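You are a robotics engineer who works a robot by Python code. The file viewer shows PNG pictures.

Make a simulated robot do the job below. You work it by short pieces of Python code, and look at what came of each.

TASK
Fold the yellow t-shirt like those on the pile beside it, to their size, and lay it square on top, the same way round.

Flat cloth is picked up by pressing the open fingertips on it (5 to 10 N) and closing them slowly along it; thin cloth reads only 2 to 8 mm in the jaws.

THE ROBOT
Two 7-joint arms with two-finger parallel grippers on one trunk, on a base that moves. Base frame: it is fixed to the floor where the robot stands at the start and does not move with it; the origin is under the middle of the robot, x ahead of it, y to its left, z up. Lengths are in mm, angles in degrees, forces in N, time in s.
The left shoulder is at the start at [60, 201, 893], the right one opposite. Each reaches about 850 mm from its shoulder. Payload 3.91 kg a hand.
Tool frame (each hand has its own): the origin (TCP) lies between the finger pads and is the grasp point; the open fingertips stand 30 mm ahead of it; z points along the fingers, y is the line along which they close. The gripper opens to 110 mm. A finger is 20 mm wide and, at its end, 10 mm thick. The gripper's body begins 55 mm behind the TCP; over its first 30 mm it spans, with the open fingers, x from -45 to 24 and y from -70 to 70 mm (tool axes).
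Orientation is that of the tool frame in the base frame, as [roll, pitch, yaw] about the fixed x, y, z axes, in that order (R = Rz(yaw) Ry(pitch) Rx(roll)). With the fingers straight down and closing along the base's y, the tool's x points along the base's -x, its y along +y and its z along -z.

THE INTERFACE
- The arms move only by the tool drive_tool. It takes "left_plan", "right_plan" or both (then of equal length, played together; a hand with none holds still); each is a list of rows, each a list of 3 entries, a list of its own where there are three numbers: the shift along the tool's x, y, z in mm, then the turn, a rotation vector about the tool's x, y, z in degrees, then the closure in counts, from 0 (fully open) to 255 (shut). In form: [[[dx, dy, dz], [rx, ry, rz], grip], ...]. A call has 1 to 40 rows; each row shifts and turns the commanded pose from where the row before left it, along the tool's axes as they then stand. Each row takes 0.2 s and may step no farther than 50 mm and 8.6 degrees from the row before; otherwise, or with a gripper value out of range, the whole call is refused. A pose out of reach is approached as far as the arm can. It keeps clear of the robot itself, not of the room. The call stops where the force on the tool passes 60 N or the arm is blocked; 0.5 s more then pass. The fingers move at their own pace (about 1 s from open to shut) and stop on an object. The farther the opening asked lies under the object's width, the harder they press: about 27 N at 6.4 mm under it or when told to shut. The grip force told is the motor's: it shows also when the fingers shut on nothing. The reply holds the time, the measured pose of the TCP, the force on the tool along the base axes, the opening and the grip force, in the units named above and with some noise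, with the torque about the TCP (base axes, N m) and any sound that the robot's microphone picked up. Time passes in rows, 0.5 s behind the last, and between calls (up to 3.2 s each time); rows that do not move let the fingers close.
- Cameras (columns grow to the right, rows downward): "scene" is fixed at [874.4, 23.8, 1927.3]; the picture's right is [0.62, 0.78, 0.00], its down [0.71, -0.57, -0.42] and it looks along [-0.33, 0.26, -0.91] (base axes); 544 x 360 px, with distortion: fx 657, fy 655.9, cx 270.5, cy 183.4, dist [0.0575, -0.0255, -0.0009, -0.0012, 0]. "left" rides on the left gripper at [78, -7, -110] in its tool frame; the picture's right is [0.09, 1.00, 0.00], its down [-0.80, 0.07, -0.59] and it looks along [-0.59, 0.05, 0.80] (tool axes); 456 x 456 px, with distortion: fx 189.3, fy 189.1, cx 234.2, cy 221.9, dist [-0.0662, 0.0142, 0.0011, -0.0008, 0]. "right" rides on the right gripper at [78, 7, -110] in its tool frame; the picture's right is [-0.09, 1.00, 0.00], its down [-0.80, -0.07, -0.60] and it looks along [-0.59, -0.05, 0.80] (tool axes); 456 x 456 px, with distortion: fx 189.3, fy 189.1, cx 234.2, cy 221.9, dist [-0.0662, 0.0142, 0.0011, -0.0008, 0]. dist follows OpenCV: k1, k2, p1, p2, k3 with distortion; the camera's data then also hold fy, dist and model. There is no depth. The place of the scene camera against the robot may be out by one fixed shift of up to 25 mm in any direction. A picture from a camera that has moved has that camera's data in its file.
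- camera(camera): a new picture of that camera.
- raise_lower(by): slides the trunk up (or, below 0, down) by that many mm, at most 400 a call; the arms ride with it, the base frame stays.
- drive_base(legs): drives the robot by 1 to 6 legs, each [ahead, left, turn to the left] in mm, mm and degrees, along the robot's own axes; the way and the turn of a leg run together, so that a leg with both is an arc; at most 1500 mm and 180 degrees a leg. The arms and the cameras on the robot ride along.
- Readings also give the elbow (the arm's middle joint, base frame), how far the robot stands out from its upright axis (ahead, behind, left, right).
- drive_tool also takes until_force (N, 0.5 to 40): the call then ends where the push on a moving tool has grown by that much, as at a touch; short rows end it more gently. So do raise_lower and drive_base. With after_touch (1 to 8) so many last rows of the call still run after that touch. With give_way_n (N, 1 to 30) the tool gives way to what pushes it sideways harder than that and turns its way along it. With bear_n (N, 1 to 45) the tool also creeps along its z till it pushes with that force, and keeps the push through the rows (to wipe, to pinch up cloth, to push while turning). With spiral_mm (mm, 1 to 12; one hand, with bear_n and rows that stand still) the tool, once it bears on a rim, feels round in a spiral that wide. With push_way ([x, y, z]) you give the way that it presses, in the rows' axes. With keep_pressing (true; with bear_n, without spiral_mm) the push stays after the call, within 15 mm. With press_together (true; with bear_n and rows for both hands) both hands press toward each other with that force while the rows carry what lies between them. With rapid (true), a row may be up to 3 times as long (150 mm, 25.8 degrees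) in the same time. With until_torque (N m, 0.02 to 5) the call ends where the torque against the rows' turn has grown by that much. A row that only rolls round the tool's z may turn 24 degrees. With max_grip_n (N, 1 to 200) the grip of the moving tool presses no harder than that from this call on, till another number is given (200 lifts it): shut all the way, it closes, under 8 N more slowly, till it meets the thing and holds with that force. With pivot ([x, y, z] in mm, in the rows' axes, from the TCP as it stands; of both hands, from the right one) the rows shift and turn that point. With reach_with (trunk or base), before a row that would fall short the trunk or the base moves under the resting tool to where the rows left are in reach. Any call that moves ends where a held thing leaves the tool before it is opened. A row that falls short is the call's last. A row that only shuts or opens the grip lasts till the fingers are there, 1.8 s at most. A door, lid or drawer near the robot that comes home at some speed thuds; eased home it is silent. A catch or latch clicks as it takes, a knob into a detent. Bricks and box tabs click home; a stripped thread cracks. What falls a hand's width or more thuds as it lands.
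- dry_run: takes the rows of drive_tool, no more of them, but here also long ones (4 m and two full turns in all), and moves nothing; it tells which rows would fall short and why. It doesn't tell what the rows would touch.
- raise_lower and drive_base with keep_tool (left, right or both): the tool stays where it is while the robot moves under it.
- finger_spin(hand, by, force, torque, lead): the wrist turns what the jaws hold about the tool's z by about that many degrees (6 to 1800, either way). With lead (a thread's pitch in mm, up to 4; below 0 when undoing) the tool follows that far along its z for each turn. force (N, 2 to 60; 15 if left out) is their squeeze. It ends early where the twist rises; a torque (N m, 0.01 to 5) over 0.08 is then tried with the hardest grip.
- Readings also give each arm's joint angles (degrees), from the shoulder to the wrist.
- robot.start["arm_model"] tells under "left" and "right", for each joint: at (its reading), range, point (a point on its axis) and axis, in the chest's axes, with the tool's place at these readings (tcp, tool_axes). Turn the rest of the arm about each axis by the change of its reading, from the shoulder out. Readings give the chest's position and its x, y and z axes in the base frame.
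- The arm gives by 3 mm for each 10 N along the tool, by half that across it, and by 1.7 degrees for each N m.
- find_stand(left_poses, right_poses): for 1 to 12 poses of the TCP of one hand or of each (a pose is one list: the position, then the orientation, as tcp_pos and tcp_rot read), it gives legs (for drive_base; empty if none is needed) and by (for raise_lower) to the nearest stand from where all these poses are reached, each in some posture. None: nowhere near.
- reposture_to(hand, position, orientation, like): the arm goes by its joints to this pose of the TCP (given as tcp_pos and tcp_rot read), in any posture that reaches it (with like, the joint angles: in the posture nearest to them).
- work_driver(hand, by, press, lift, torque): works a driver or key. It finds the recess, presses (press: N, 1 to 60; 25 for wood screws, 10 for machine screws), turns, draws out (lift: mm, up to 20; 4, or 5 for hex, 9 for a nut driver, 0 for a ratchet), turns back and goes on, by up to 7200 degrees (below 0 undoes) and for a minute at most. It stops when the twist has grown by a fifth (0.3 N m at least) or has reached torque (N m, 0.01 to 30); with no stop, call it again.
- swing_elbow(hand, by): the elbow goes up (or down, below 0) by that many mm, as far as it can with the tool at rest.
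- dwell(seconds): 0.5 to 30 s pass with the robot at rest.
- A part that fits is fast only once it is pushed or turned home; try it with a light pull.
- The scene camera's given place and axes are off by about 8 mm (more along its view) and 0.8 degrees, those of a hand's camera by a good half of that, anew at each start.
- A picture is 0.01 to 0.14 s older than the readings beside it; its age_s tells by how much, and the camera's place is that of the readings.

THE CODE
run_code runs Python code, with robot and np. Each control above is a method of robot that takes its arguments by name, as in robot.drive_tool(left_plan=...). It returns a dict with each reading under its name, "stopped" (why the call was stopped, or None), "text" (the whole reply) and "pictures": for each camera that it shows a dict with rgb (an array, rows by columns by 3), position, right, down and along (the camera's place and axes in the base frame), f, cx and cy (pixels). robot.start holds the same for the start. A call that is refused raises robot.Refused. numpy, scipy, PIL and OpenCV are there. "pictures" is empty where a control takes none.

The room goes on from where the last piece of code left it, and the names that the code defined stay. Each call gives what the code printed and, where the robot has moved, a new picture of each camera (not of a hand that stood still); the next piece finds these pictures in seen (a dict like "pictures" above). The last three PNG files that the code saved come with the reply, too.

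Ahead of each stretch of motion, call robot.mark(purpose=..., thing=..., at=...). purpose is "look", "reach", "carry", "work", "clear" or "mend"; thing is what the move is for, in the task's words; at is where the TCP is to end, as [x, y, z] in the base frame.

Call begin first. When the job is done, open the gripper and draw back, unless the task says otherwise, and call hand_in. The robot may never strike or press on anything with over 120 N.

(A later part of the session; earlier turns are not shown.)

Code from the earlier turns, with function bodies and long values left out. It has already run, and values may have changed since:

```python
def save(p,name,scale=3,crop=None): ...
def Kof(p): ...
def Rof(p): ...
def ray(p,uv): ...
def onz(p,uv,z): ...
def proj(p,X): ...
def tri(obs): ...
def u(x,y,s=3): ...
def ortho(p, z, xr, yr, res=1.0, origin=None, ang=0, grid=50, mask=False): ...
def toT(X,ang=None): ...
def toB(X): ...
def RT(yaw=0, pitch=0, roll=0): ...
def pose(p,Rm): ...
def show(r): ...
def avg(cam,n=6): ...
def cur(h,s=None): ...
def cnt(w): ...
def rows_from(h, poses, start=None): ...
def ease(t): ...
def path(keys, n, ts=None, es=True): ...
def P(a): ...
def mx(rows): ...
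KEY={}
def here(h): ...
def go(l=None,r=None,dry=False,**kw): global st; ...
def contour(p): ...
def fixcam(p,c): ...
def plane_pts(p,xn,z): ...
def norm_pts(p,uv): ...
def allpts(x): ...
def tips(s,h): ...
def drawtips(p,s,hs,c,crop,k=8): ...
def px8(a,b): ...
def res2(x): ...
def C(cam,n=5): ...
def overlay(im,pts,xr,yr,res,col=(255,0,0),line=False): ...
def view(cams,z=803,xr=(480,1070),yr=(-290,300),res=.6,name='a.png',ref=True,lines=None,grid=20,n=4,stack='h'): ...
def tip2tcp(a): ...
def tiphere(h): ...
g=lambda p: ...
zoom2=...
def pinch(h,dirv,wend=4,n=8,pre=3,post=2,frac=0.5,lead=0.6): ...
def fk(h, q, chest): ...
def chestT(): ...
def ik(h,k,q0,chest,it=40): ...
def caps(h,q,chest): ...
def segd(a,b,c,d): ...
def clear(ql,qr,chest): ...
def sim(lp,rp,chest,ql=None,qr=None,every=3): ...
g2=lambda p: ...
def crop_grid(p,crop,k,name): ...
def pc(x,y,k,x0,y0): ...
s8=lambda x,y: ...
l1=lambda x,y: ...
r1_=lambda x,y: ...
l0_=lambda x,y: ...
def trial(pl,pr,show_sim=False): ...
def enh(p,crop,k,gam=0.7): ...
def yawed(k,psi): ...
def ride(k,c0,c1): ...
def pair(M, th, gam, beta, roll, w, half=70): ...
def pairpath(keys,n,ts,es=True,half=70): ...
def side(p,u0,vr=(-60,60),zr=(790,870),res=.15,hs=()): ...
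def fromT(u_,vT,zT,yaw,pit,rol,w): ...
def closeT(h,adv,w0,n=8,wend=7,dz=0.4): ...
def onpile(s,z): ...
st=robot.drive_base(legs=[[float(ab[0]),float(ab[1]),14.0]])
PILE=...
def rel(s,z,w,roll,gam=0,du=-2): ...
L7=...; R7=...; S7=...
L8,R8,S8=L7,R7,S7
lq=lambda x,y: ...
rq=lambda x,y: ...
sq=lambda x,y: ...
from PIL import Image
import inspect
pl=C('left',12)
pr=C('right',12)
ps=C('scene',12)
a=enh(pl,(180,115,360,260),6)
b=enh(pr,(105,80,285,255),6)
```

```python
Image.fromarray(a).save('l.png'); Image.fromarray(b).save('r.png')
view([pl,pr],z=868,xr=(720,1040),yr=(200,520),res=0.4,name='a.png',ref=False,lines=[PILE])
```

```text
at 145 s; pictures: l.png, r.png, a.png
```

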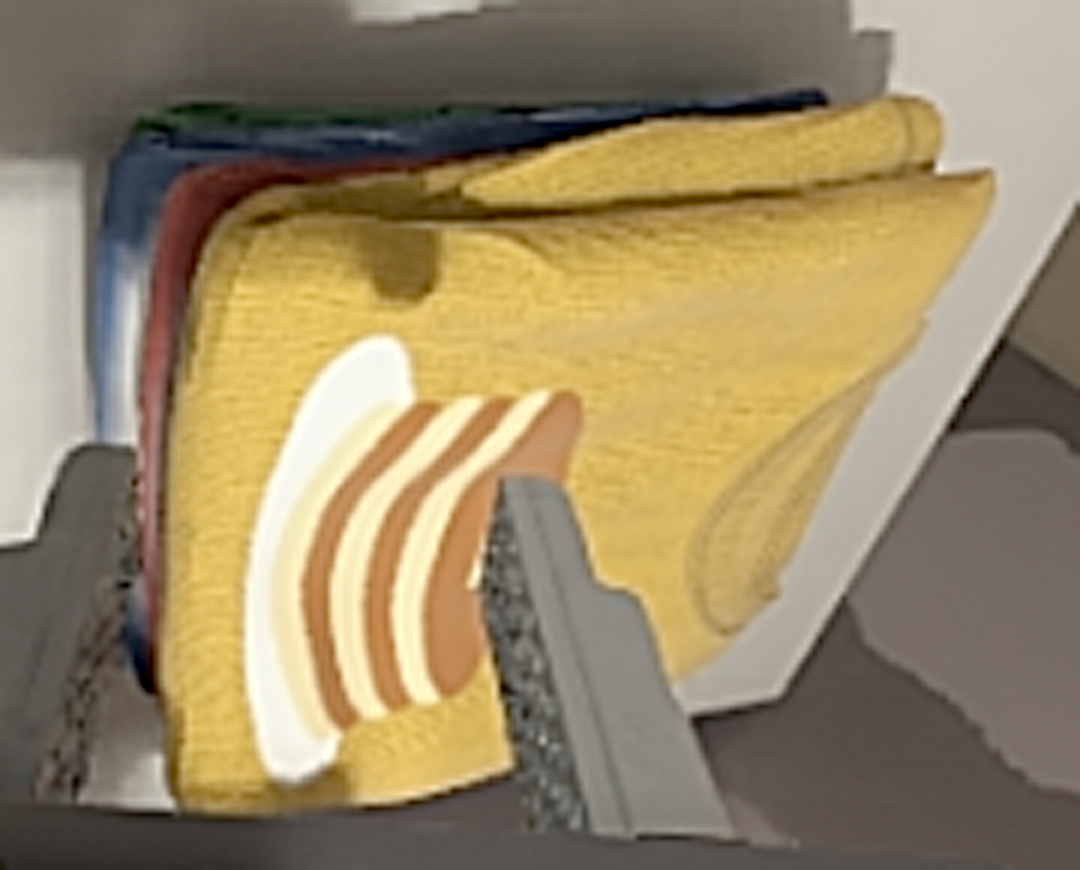

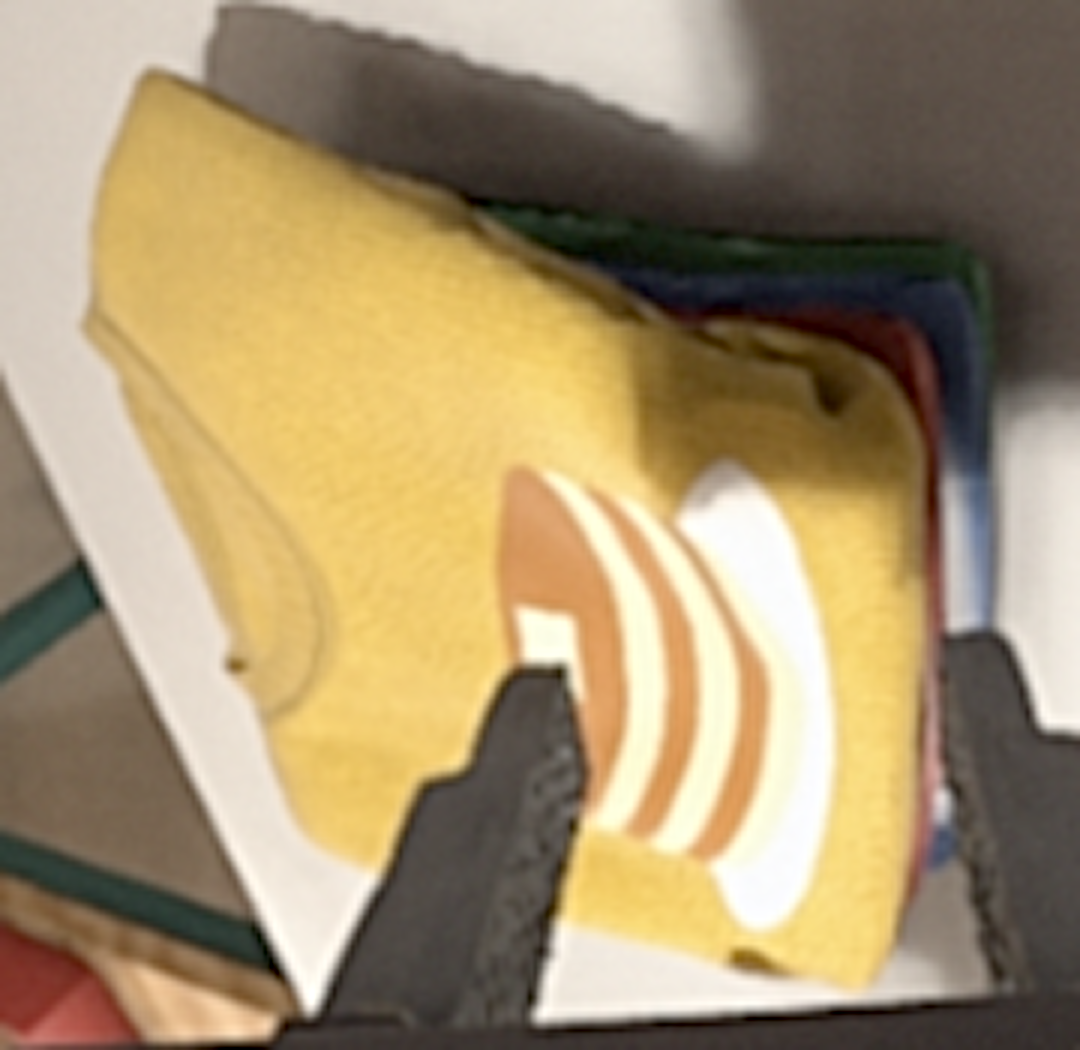

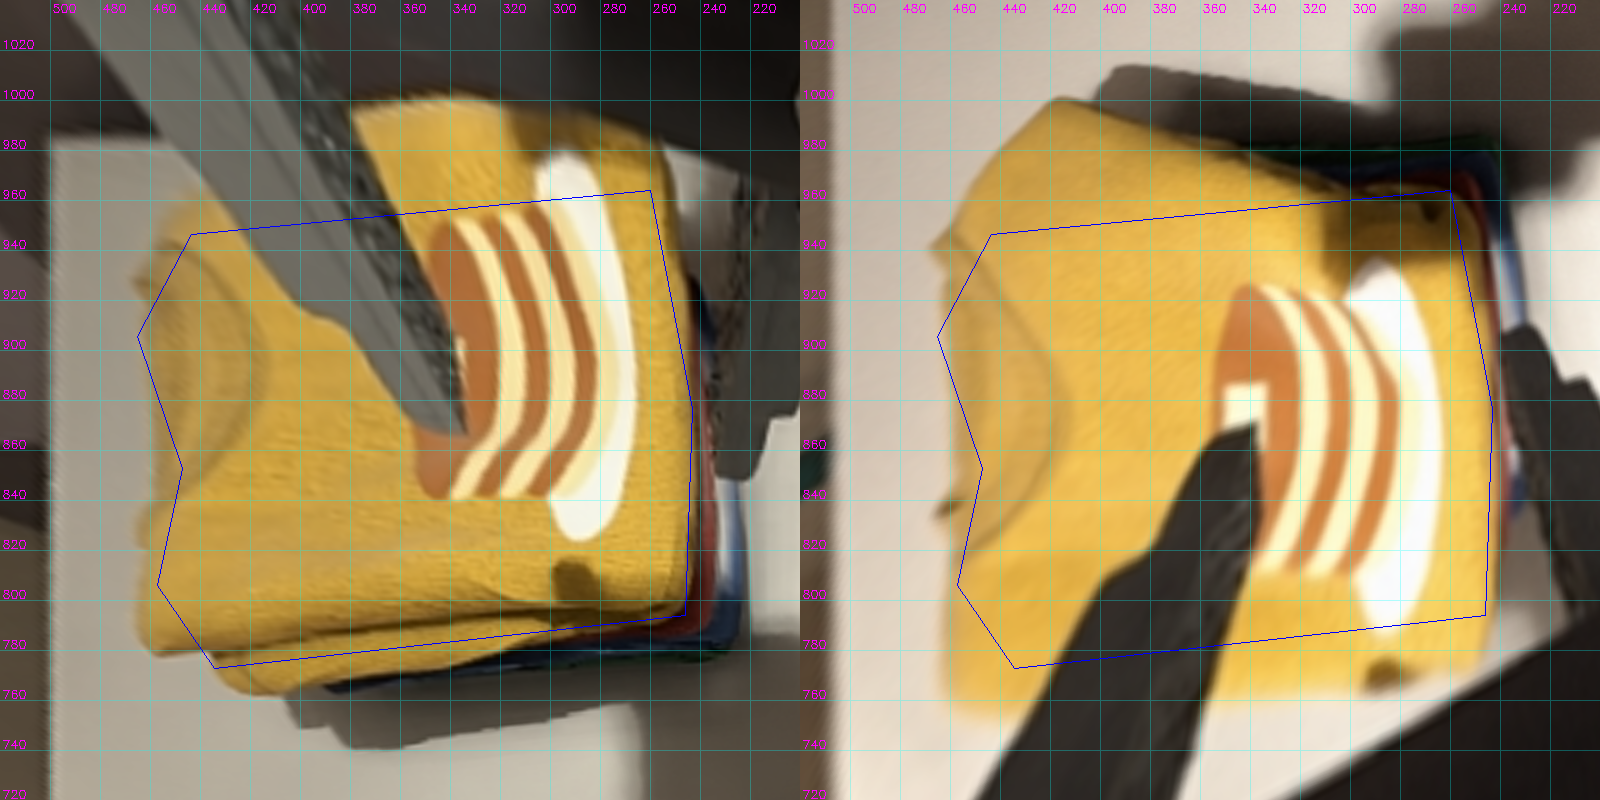

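```python
from PIL import ImageDraw
def drawT(p,lines,k=2,cols=None):
    im=Image.fromarray((255*(np.clip(p['rgb'],0,255)/255)**0.7).astype(np.uint8)).resize((p['rgb'].shape[1]*k,p['rgb'].shape[0]*k),Image.BICUBIC)
    d=ImageDraw.Draw(im)
    for j,(A,B) in enumerate(lines):
        X=np.array([toB(np.array(A,float)+(np.array(B,float)-np.array(A,float))*t) for t in np.linspace(0,1,60)])
        c=(X-np.array(p['position']))@Rof(p).T
        ok=(c[:,2]>20)&(np.hypot(c[:,0],c[:,1])<2.2*c[:,2])
        if ok.sum()<2: continue
        uv=(proj(p,X[ok])+.5)*k
        for q in uv: d.ellipse([q[0]-1.5,q[1]-1.5,q[0]+1.5,q[1]+1.5],fill=(cols or [(255,0,0),(0,255,0),(0,0,255),(255,0,255),(0,255,255),(255,255,0)])[j%6])
    return im
L=[((1090,-335,801),(1090,607,801)),((463,607,801),(1090,607,801)),((1100,-400,0),(1100,2000,0)),((1200,-400,0),(1200,2000,0)),((1300,-400,0),(1300,2000,0))]
drawT(pl,L).save('l.png'); drawT(pr,L).save('r.png'); drawT(ps,L).save('s.png')
print(toT(pl['position']),toT(pr['position']))
print(st['text'])
```

```text
[ 708.56975302  171.2547882  1073.68931653] [1051.11022955  199.86715572 1071.62423903]
time_s: 144.9
left_tcp_pos: [648.9, 524.4, 980.3]
left_tcp_rot: [157.7, 7.3, -154.3]
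left_contact_force: [0.3, -0.7, 0.1]
left_wrist_torque: [0.09, 0.04, 0.02]
left_grip_width: 51.0
left_grasp_force: 0.1
left_joint angles: [-49.6, 63.5, 1.0, 80.7, -38.2, 67.7, 63.2]
left_elbow: [433.0, 550.0, 1358.0]
right_tcp_pos: [779.9, 595.5, 981.1]
right_tcp_rot: [-157.6, 7.3, 31.8]
right_contact_force: [0.1, -0.1, -0.2]
right_wrist_torque: [0.01, 0.02, 0.0]
right_grip_width: 50.4
right_grasp_force: 0.1
right_joint angles: [26.7, 60.4, 49.6, 75.3, -41.8, 67.9, -146.9]
right_elbow: [740.0, 256.0, 1249.0]
left joints allow a turn about the tool's z of: [250.0, -160.0]
right joints allow a turn about the tool's z of: [360.0, -30.0]
trunk travel left (down, up): [-581.0, 9.0]
robot x, y, heading: [252.1, 366.7, 37.1]
stands out: [670.0, 290.0, 300.0, 460.0]
chest position: [254.5, 366.2, 1137.5]
chest axes: [[0.7969, 0.6042, -0.0023], [-0.6042, 0.7969, 0.0012], [0.0026, 0.0004, 1.0]]
at 145 s; pictures: l.png, r.png, s.png
```

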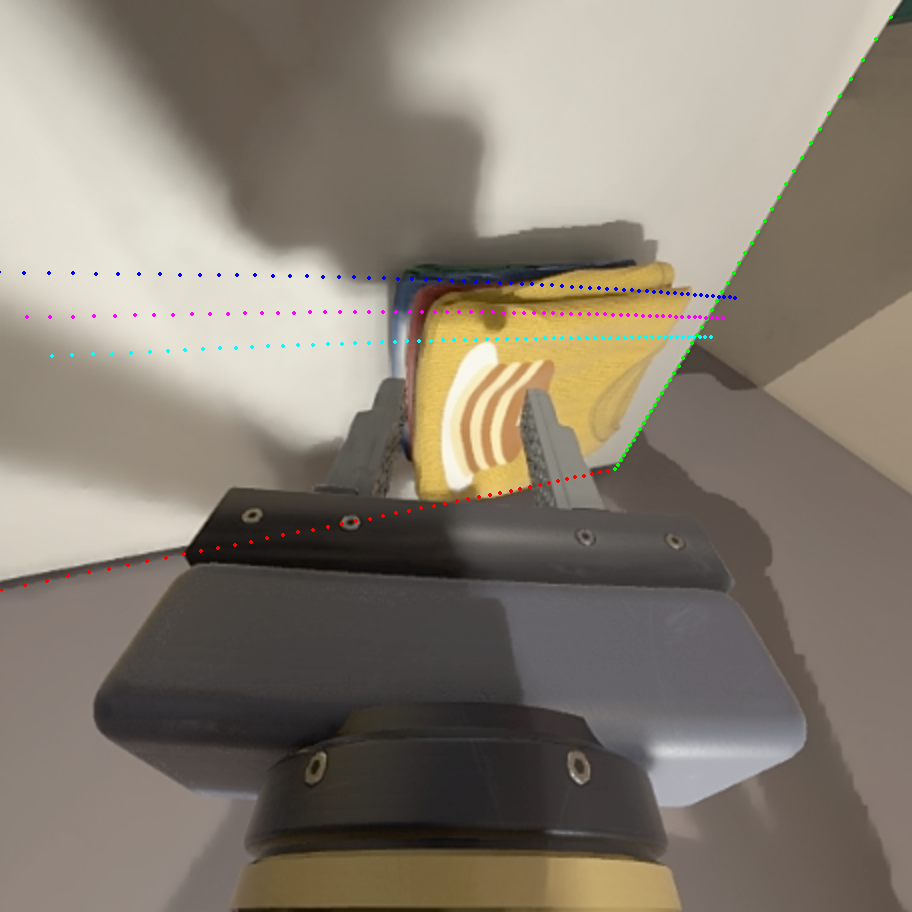

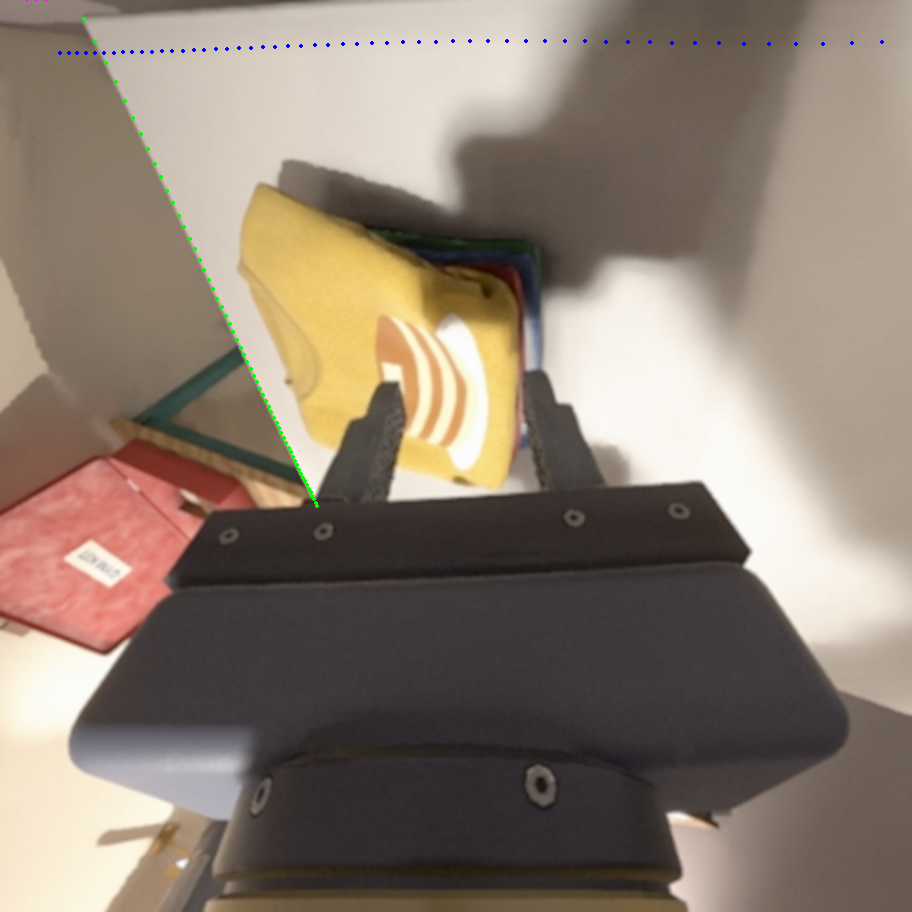

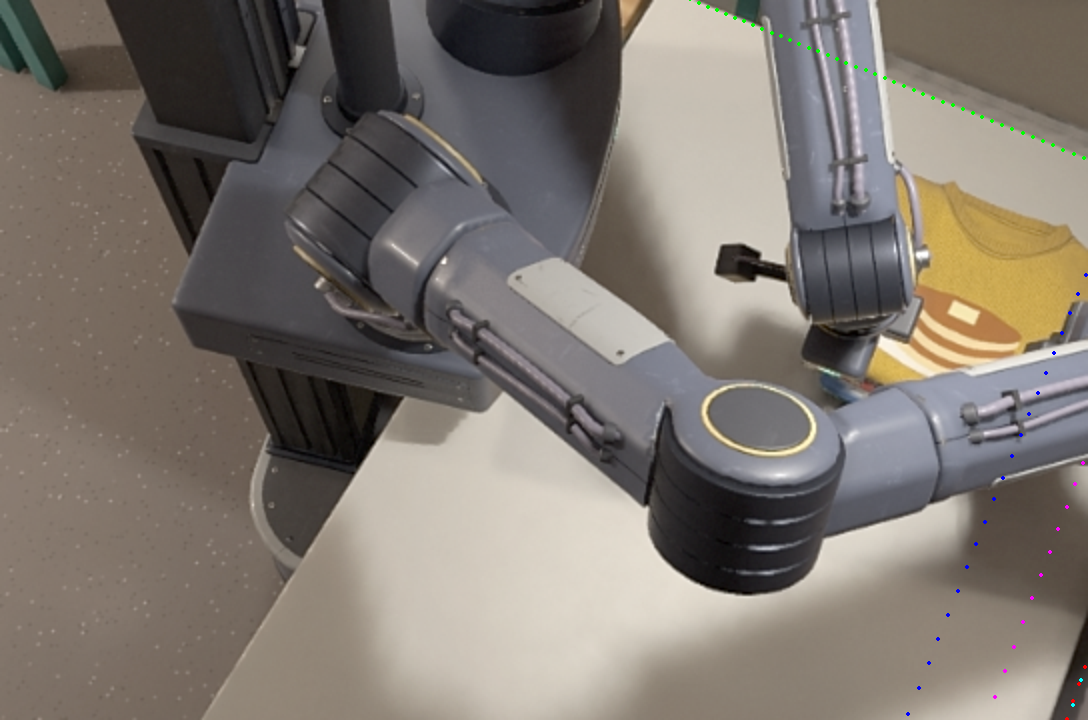

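```python
Image.fromarray(enh(pr,(0,0,120,60),9,0.5)).save('r.png')
for uv in [(2,8),(2,12),(20,8),(20,12),(38,8),(38,12),(42,9),(2,16)]:
    print(uv,toT(onz(pr,uv,0)).round(),toT(onz(pr,uv,801)).round())
```

```text
(2, 8) [1167. 2156.    0.] [1080.  694.  801.]
(2, 12) [1152. 2182.    0.] [1077.  700.  801.]
(20, 8) [1168. 1990.    0.] [1081.  652.  801.]
(20, 12) [1153. 2012.    0.] [1077.  658.  801.]
(38, 8) [1167. 1834.    0.] [1080.  613.  801.]
(38, 12) [1153. 1852.    0.] [1077.  617.  801.]
(42, 9) [1163. 1805.    0.] [1079.  605.  801.]
(2, 16) [1137. 2208.    0.] [1073.  707.  801.]
at 145 s; pictures: r.png
```

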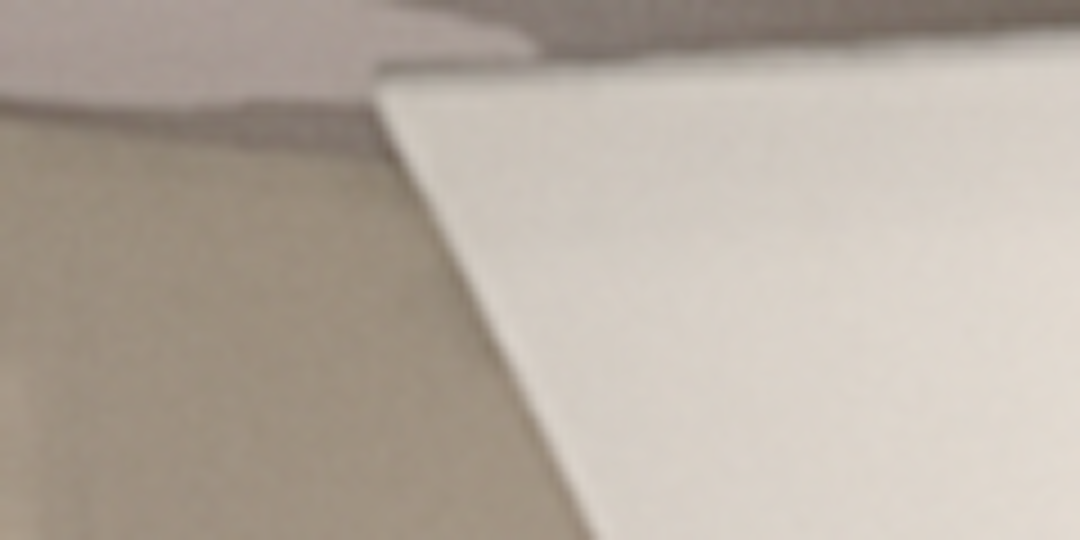

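```python
def camu(h,k):
    R=RT(*k[3:6]); return np.array(k[:3])+toT(R@np.array([78,-7 if h=='left' else 7,-110.]))
def tine(h,M,psi,lean,w,roll=0):
    # fingertip key; psi: direction of the tines' line from +v; lean>0: fingers point to +u
    k=yawed(np.r_[np.array(M,float),(0 if h=='left' else 180),lean,roll,w],psi)
    return k
print(tine('left',(750,370,900),5.3,10,65),tine('right',(995,368,900),-15,20,65))
kl=[tiphere('left'),tine('left',(775,310,935),5.3,9,60,10),tine('left',(750,368,895),5.3,10,65)]
kr=[tiphere('right'),tine('right',(965,310,935),-5,7,60,10),tine('right',(992,364,895),-15,20,65)]
for k in kl+kr: k[3]=(k[3]+90)%360-90
lp=tip2tcp(path(kl,9,[0,1,2]));rp=tip2tcp(path(kr,9,[0,1,2]))
print(np.array([camu('right',k) for k in rp]).round())
ql,qr=sim(lp,rp,chestT(),every=2)
kl2=[kl[-1],tine('left',(752,368,858),5.3,10,65),tine('left',(760,368,858),5.3,10,65),tine('left',(770,368,860),5.3,10,65),tine('left',(772,368,860),5.3,10,65)]
kr2=[kr[-1],tine('right',(1007,362,836),-15,20,65),tine('right',(988,365,845),-8,14,65),tine('right',(968,368,865),2,6,65),tine('right',(947,370,867),13,0,65)]
for k in kl2+kr2: k[3]=(k[3]+90)%360-90
lp2=tip2tcp(path(kl2,16,[0,1,2,3,4]));rp2=tip2tcp(path(kr2,16,[0,1,2,3,4]))
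print(np.array([camu('right',k) for k in rp2]).round()[:,0])
sim(lp2,rp2,chestT(),ql,qr,every=2)
d=go(np.vstack([lp,lp2]),np.vstack([rp,rp2]),dry=True)
```

```text
[750.         370.         900.           5.38128468   9.95681038
   0.93311831  65.        ] [995.         368.         900.         164.08473414  19.29099714
  -5.38152036  65.        ]
[[1044.  212. 1073.]
 [1038.  225. 1077.]
 [1031.  242. 1080.]
 [1025.  262. 1081.]
 [1020.  283. 1079.]
 [1017.  305. 1074.]
 [1015.  324. 1066.]
 [1014.  340. 1059.]
 [1015.  351. 1053.]]
0 err 0 0 (38, 'wrist', 'fore') [-48  61   1  85 -39  64  63] [  24   60   48   76  -44   65 -143]
2 err 0 0 (48, 'wrist', 'fore') [-44  55   1  96 -40  54  64] [  17   58   42   80  -51   58 -128]
4 err 0 0 (53, 'wrist', 'wrist') [-39  49  -1 107 -43  41  64] [   5   60   33   79  -60   54 -110]
6 err 0 0 (59, 'wrist', 'fore') [-33  46  -3 115 -47  30  64] [ -5  65  25  73 -66  56 -97]
8 err 0 0 (63, 'wrist', 'fore') [-30  46  -6 119 -50  22  64] [-10  71  22  66 -69  59 -92]
[1018. 1023. 1027. 1029. 1030. 1029. 1029. 1028. 1029. 1031. 1031. 1030.
 1029. 1028. 1026. 1025.]
0 err 0 0 (65, 'wrist', 'fore') [-31  47  -7 119 -51  21  65] [-10  72  21  65 -69  58 -92]
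2 err 0 0 (68, 'wrist', 'fore') [-32  51  -9 118 -53  17  67] [ -9  76  20  63 -70  56 -92]
4 err 0 0 (68, 'wrist', 'fore') [-33  53 -11 118 -53  15  68] [ -9  78  20  61 -71  55 -92]
6 err 0 0 (70, 'wrist', 'fore') [-32  53 -10 117 -53  16  68] [ -7  77  22  63 -69  56 -98]
8 err 0 0 (73, 'wrist', 'fore') [-31  53  -9 115 -53  17  66] [  -5   76   26   63  -65   58 -108]
10 err 0 0 (75, 'wrist', 'wrist') [-30  53  -8 114 -52  19  65] [  -3   75   30   62  -61   62 -118]
12 err 0 0 (77, 'wrist', 'wrist') [-29  53  -8 114 -52  19  65] [  -3   76   32   61  -60   66 -126]
14 err 0 0 (78, 'wrist', 'wrist') [-29  53  -7 114 -52  19  65] [  -2   76   33   60  -59   68 -131]
15 err 0 0 (78, 'wrist', 'wrist') [-29  53  -7 114 -52  19  65] [  -2   76   34   60  -58   68 -132]
max step {'left_plan': (np.float64(23.5), np.float64(3.2)), 'right_plan': (np.float64(20.7), np.float64(6.3))}
every row is in reach
at 145 s; pictures: scene
```

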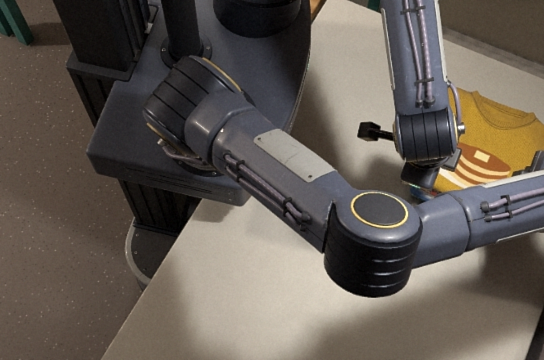

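```python
PL0,PR0,PS0=pl,pr,ps
robot.mark(purpose='mend',thing='yellow t-shirt',at=list(toB(rp[-1][:3])))
go(lp,rp)
pl=C('left',10); pr=C('right',10); ps=C('scene',10)
save(pl,'l.png',2); save(pr,'r.png',2); save(ps,'s.png',2)
print(tiphere('left').round(1),tiphere('right').round(1),toT(pl['position']),toT(pr['position']))
```

```text
max step {'left_plan': (np.float64(23.5), np.float64(3.2)), 'right_plan': (np.float64(20.7), np.float64(6.3))}
left T [744.6 368.1 924.5] rot [179.8, 10.0, -151.2] F [-0.9, -0.8, 0.2] w 65.0 g 0.0 q [-30.9, 45.6, -5.4, 118.8, -50.3, 22.8, 64.9]
right T [981.9 366.6 922.4] rot [179.8, -20.3, 8.3] F [0.0, -0.3, 0.2] w 65.5 g 0.0 q [-10.6, 69.8, 20.9, 67.4, -68.7, 58.6, -91.3]
stopped None t 148.0 base [252.1, 366.7, 37.1] chest [253.7, 367.4, 1137.1] trunk [-581.0, 9.0]
["left joints allow a turn about the tool's z of: [250.0, -210.0]", "right joints allow a turn about the tool's z of: [300.0, -80.0]"]
[749.8 368.6 895.    5.4  10.    0.9  65. ] [991.8 364.  894.2 164.1  19.3  -5.4  65. ] [ 642.55889089  351.43914378 1023.89665075] [1014.50039434  348.05542339 1056.71255084]
at 148 s; pictures: scene, right, left, l.png, r.png, s.png
```

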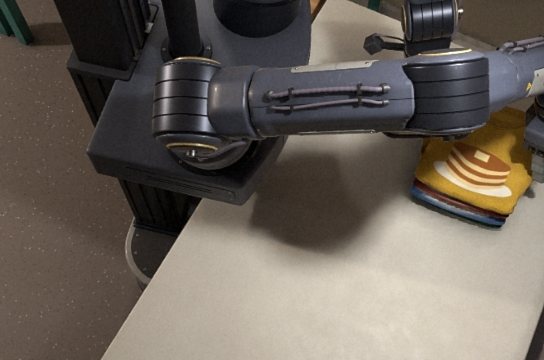

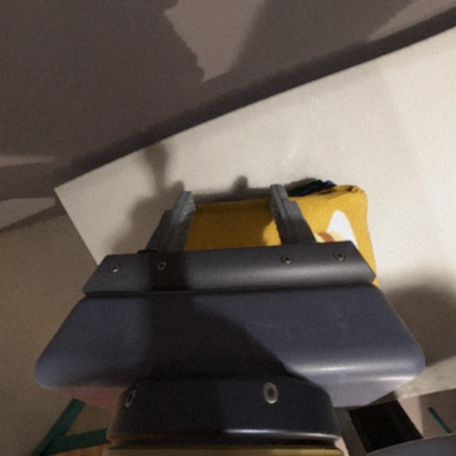

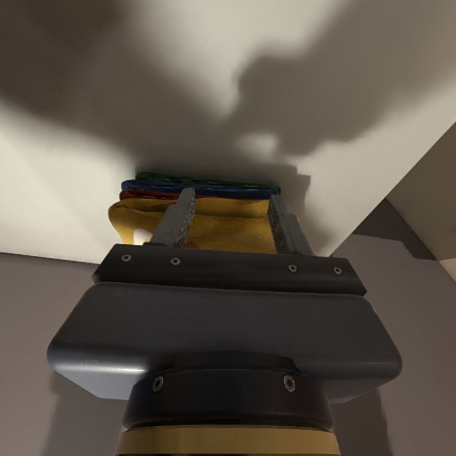

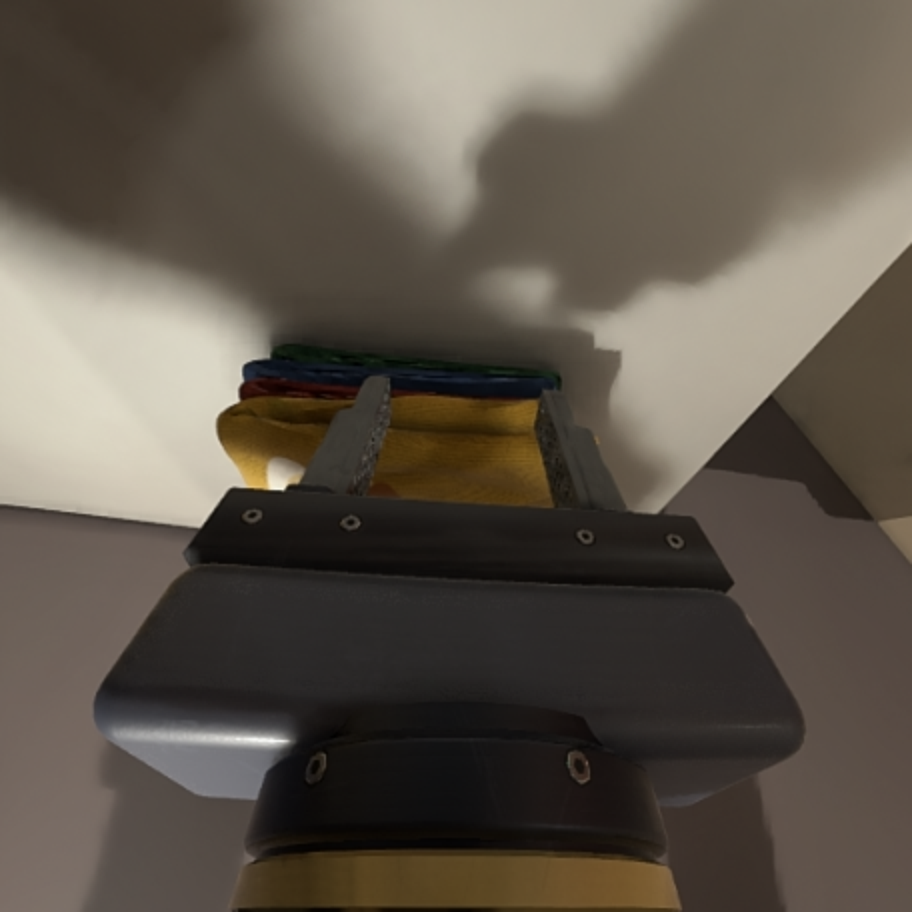

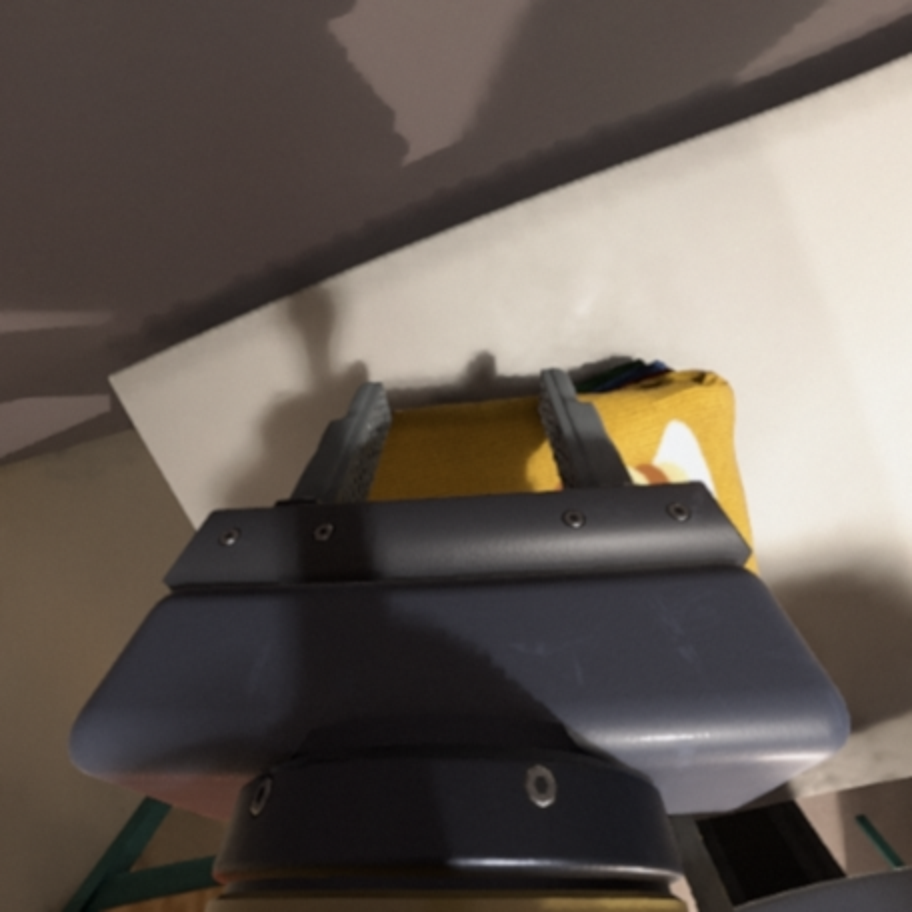

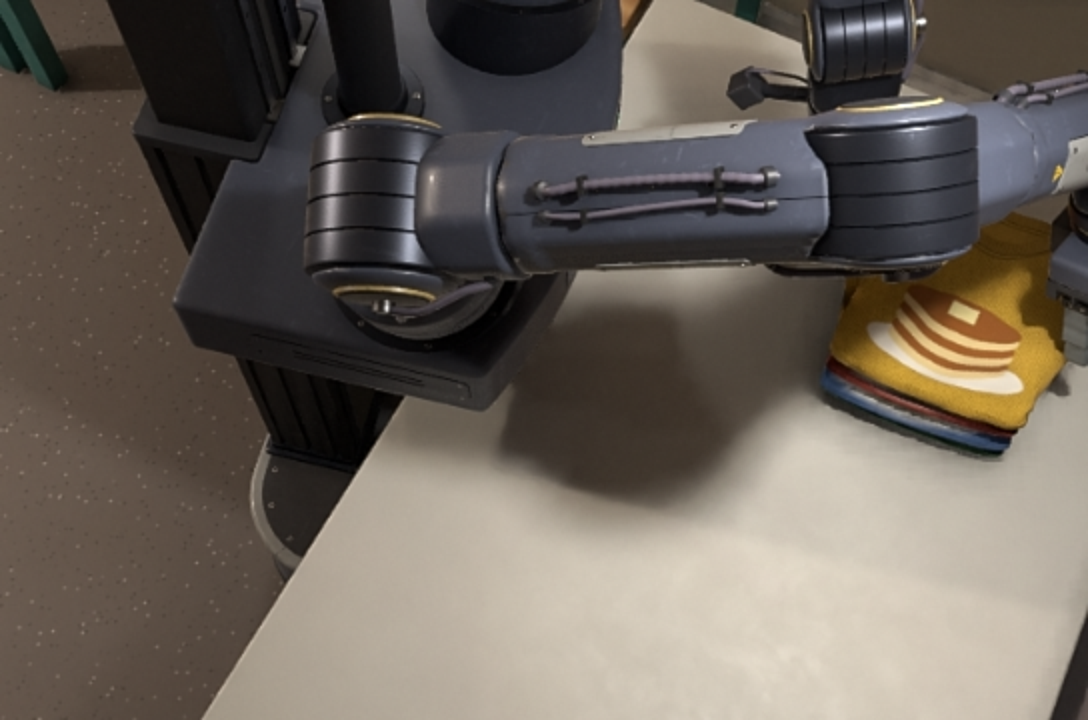

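```python
PL1,PR1,PS1=pl,pr,ps
Image.fromarray(enh(pl,(100,160,320,260),6,0.5)).save('l.png')
Image.fromarray(enh(pr,(160,165,380,255),6,0.6)).save('r.png')
def edge(p,uvs,zs=(840,850,860,870,880)):
    for uv in uvs: print(uv,[tuple(toT(onz(p,uv,z))[:2].round().astype(int).tolist()) for z in zs])
print('far edge now'); edge(pr,[(197,205),(230,202),(268,198.5)])
print('far edge before'); edge(PR0,[pc(160,70,6,105,80),pc(260,118,6,105,80),pc(360,165,6,105,80),pc(470,205,6,105,80)])
print('near lower edge now'); edge(pl,[(200,197),(235,199),(266,199)])
print('near lower edge before'); edge(PL0,[pc(900,97,6,180,115),pc(800,115,6,180,115),pc(660,120,6,180,115),pc(520,152,6,180,115)])
```

```text
far edge now
(197, 205) [(991, 408), (992, 406), (993, 403), (994, 400), (995, 397)]
(230, 202) [(981, 371), (983, 370), (984, 369), (986, 368), (987, 367)]
(268, 198.5) [(970, 328), (972, 329), (974, 330), (977, 331), (979, 332)]
far edge before
(131.25, 91.25) [(994, 444), (997, 433), (999, 422), (1002, 412), (1004, 401)]
(147.91666666666666, 99.25) [(986, 417), (989, 408), (992, 399), (994, 389), (997, 380)]
(164.58333333333334, 107.08333333333333) [(978, 392), (981, 384), (984, 375), (987, 367), (991, 359)]
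(182.91666666666669, 113.75) [(972, 364), (975, 357), (979, 350), (982, 342), (986, 335)]
near lower edge now
(200, 197) [(796, 335), (788, 336), (780, 337), (771, 338), (763, 338)]
(235, 199) [(791, 378), (783, 377), (775, 375), (767, 374), (759, 372)]
(266, 199) [(783, 416), (776, 413), (768, 409), (760, 406), (753, 402)]
near lower edge before
(329.58333333333337, 130.75) [(770, 445), (767, 433), (765, 422), (762, 410), (759, 398)]
(312.91666666666663, 133.75) [(777, 413), (774, 402), (771, 392), (768, 382), (765, 371)]
(289.5833333333333, 134.58333333333334) [(781, 368), (778, 360), (775, 351), (772, 343), (769, 334)]
(266.25, 139.91666666666666) [(791, 331), (788, 324), (784, 317), (781, 310), (777, 303)]
at 148 s; pictures: l.png, r.png
```

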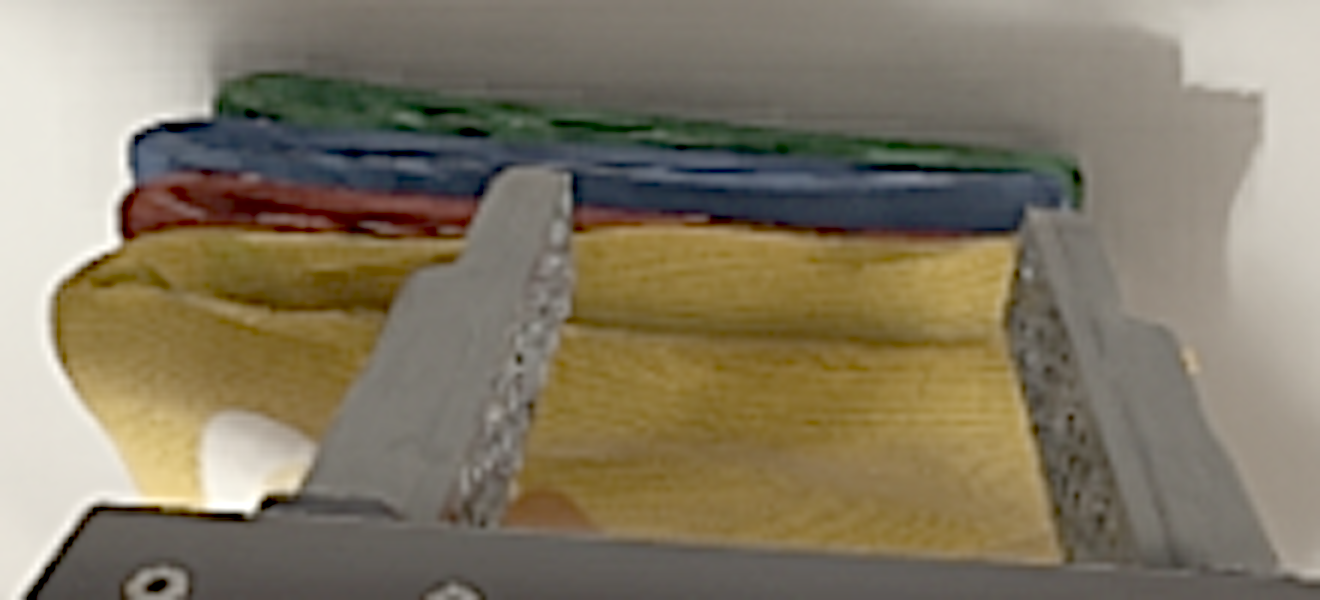

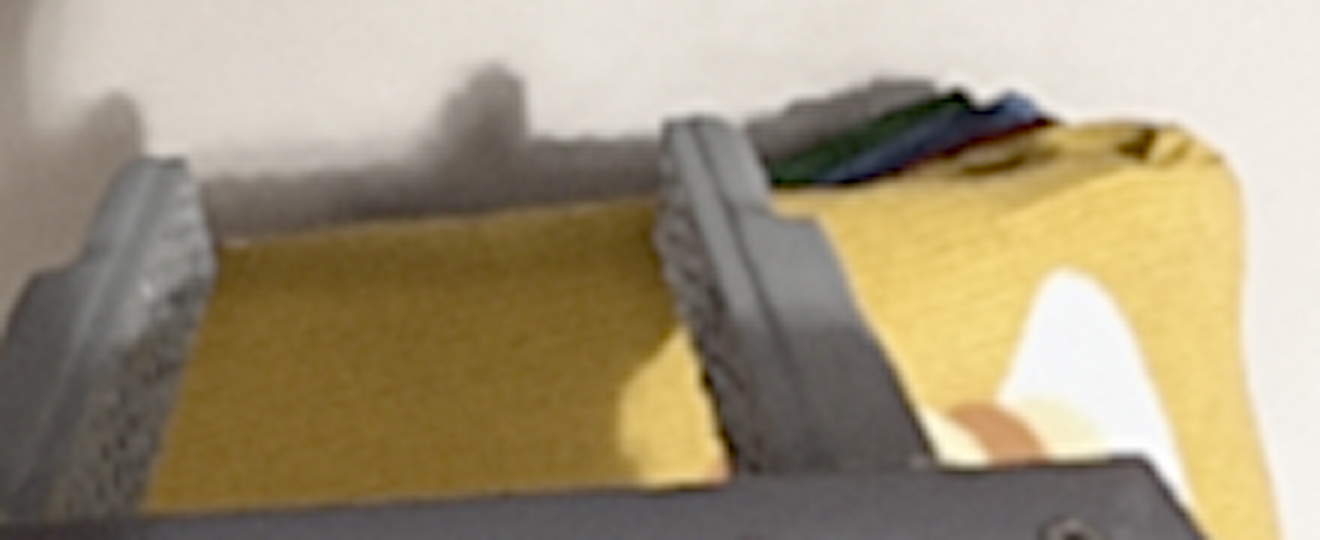

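```python
def fixy(ks):
    for k in ks: k[3]=(k[3]+90)%360-90
    return ks
kl2=fixy([tiphere('left'),tine('left',(750,368,872),5.3,10,65),tine('left',(757,368,861),5.3,10,65),tine('left',(768,368,862),5.3,8,65),tine('left',(776,368,863),5.3,6,65)])
kr2=fixy([tiphere('right'),tine('right',(1004,362,865),-15,20,65),tine('right',(1006,362,842),-15,19,65),tine('right',(987,365,853),-8,12,65),tine('right',(968,368,870),3,4,65)])
lp2=tip2tcp(path(kl2,16,[0,1,2,3.3,4.8]));rp2=tip2tcp(path(kr2,16,[0,1,2,3.3,4.8]))
print(np.array([camu('right',k) for k in rp2]).round()[:,0])
robot.mark(purpose='mend',thing='yellow t-shirt',at=list(toB(rp2[-1][:3])))
go(lp2,rp2)
pl=C('left',10); pr=C('right',10); ps=C('scene',10)
Image.fromarray(enh(pl,(100,130,340,270),5,0.55)).save('l.png')
Image.fromarray(enh(pr,(120,130,380,270),5,0.6)).save('r.png')
Image.fromarray(enh(ps,(384,80,544,240),6,0.7)).save('s.png')
```

```text
[1017. 1020. 1024. 1026. 1028. 1030. 1031. 1032. 1032. 1033. 1033. 1034.
 1035. 1035. 1036. 1036.]
max step {'left_plan': (np.float64(6.2), np.float64(0.7)), 'right_plan': (np.float64(10.4), np.float64(3.7))}
left T [772.5 366.4 893.3] rot [-179.8, 6.1, -151.5] F [-0.8, -0.6, -0.2] w 63.8 g 0.0 q [-23.7, 52.7, -0.5, 110.0, -47.0, 27.0, 57.6]
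right T [965.3 367.9 899.1] rot [-179.8, -4.1, 26.2] F [0.3, 0.2, 0.1] w 64.4 g 0.1 q [-2.7, 74.7, 31.5, 60.9, -59.6, 64.8, -121.8]
stopped None t 151.7 base [252.1, 366.7, 37.1] chest [254.0, 367.5, 1136.4] trunk [-581.0, 9.0]
["left joints allow a turn about the tool's z of: [250.0, -210.0]", "right joints allow a turn about the tool's z of: [340.0, -50.0]"]
at 152 s; pictures: scene, right, left, l.png, r.png, s.png
```

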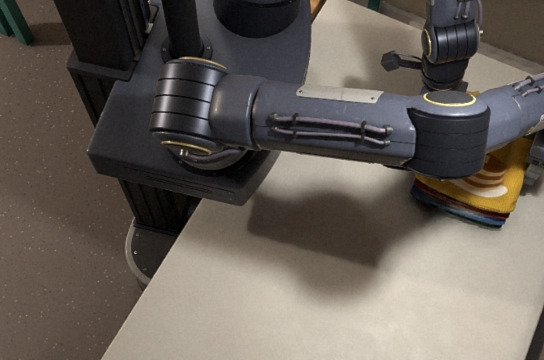

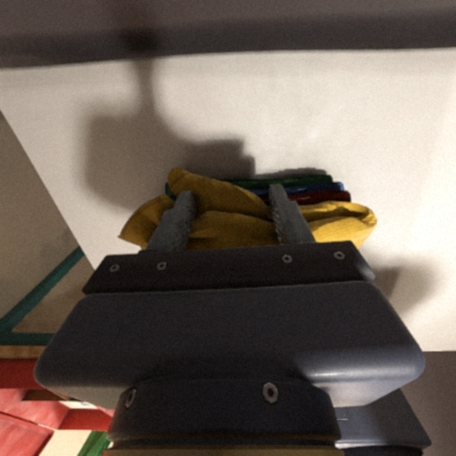

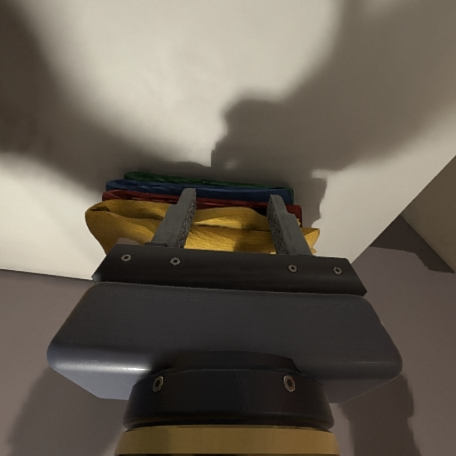

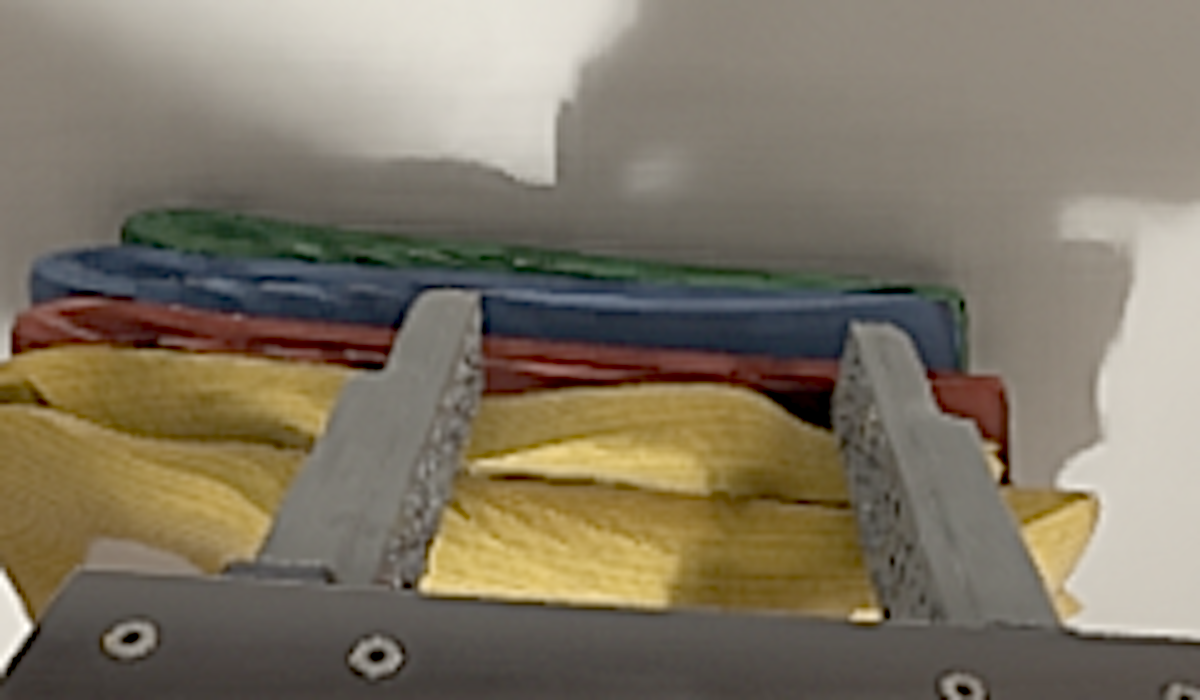

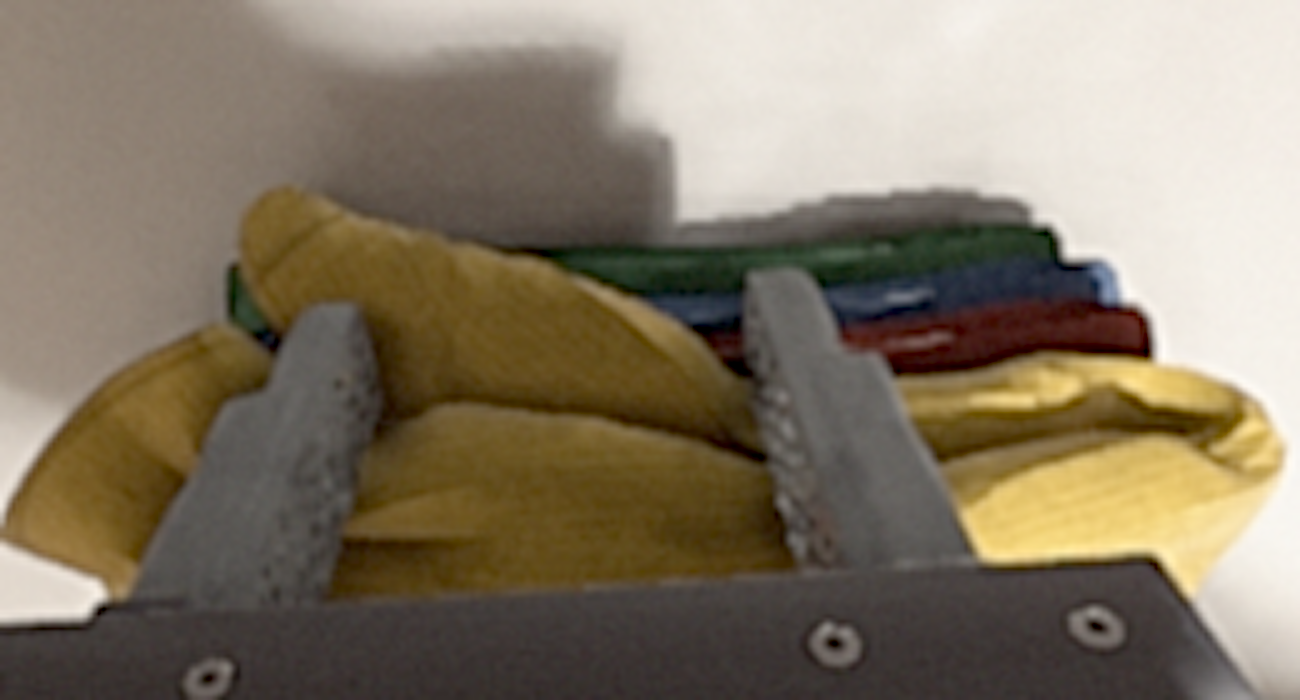

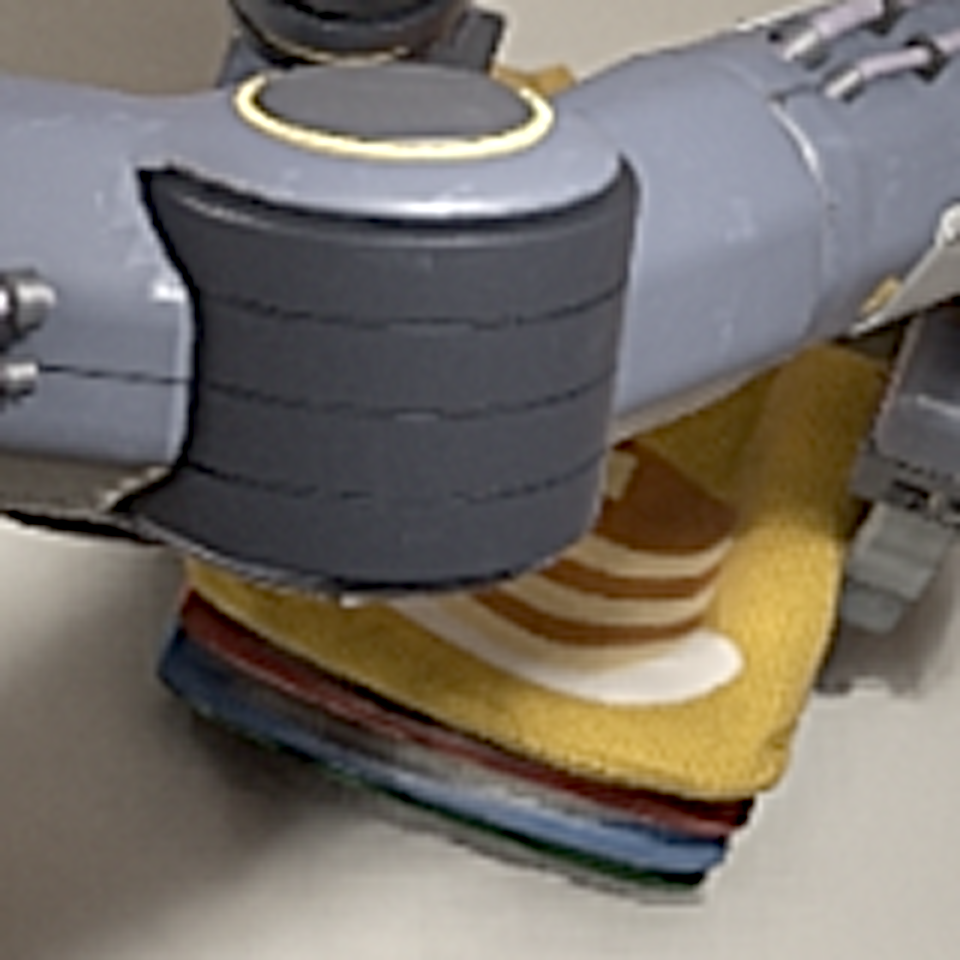

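```python
PL2,PR2,PS2=pl,pr,ps
edge(pr,[pc(285,190,5,120,130),pc(230,330,5,120,130),pc(10,530,5,120,130),pc(500,405,5,120,130)],zs=(845,860,875,890,905))
kr3=fixy([tiphere('right'),tine('right',(944,368,871),13,0,65)])
rp3=tip2tcp(path(kr3,5))
robot.mark(purpose='mend',thing='yellow t-shirt',at=list(toB(rp3[-1][:3])))
go(None,rp3)
pl=C('left',10); pr=C('right',10); ps=C('scene',10)
Image.fromarray(enh(pl,(100,130,340,270),5,0.55)).save('l.png')
Image.fromarray(enh(pr,(110,130,390,270),5,0.6)).save('r.png')
Image.fromarray(enh(ps,(384,80,544,240),6,0.7)).save('s.png')
```

```text
(176.6, 167.6) [(989, 417), (994, 412), (998, 408), (1002, 403), (1006, 398)]
(165.6, 195.6) [(962, 434), (968, 428), (975, 421), (982, 415), (988, 409)]
(121.6, 235.6) [(913, 498), (924, 486), (935, 474), (946, 462), (956, 450)]
(219.6, 210.6) [(943, 381), (951, 379), (959, 377), (968, 376), (976, 374)]
max step {'right_plan': (np.float64(5.5), np.float64(2.8))}
left T [772.4 366.7 893.2] rot [-179.9, 6.1, -151.5] F [-0.9, -0.5, -0.3] w 63.8 g 0.0 q [-23.7, 52.7, -0.5, 110.0, -47.0, 27.0, 57.7]
right T [944.4 368.2 901.5] rot [179.8, 0.4, 36.3] F [0.4, 0.4, 0.3] w 64.4 g 0.0 q [-2.2, 74.7, 33.7, 61.9, -57.9, 68.5, -131.8]
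stopped None t 153.3 base [252.1, 366.7, 37.1] chest [253.9, 367.5, 1136.4] trunk [-581.0, 9.0]
["right joints allow a turn about the tool's z of: [350.0, -40.0]"]
at 153 s; pictures: scene, right, l.png, r.png, s.png
```

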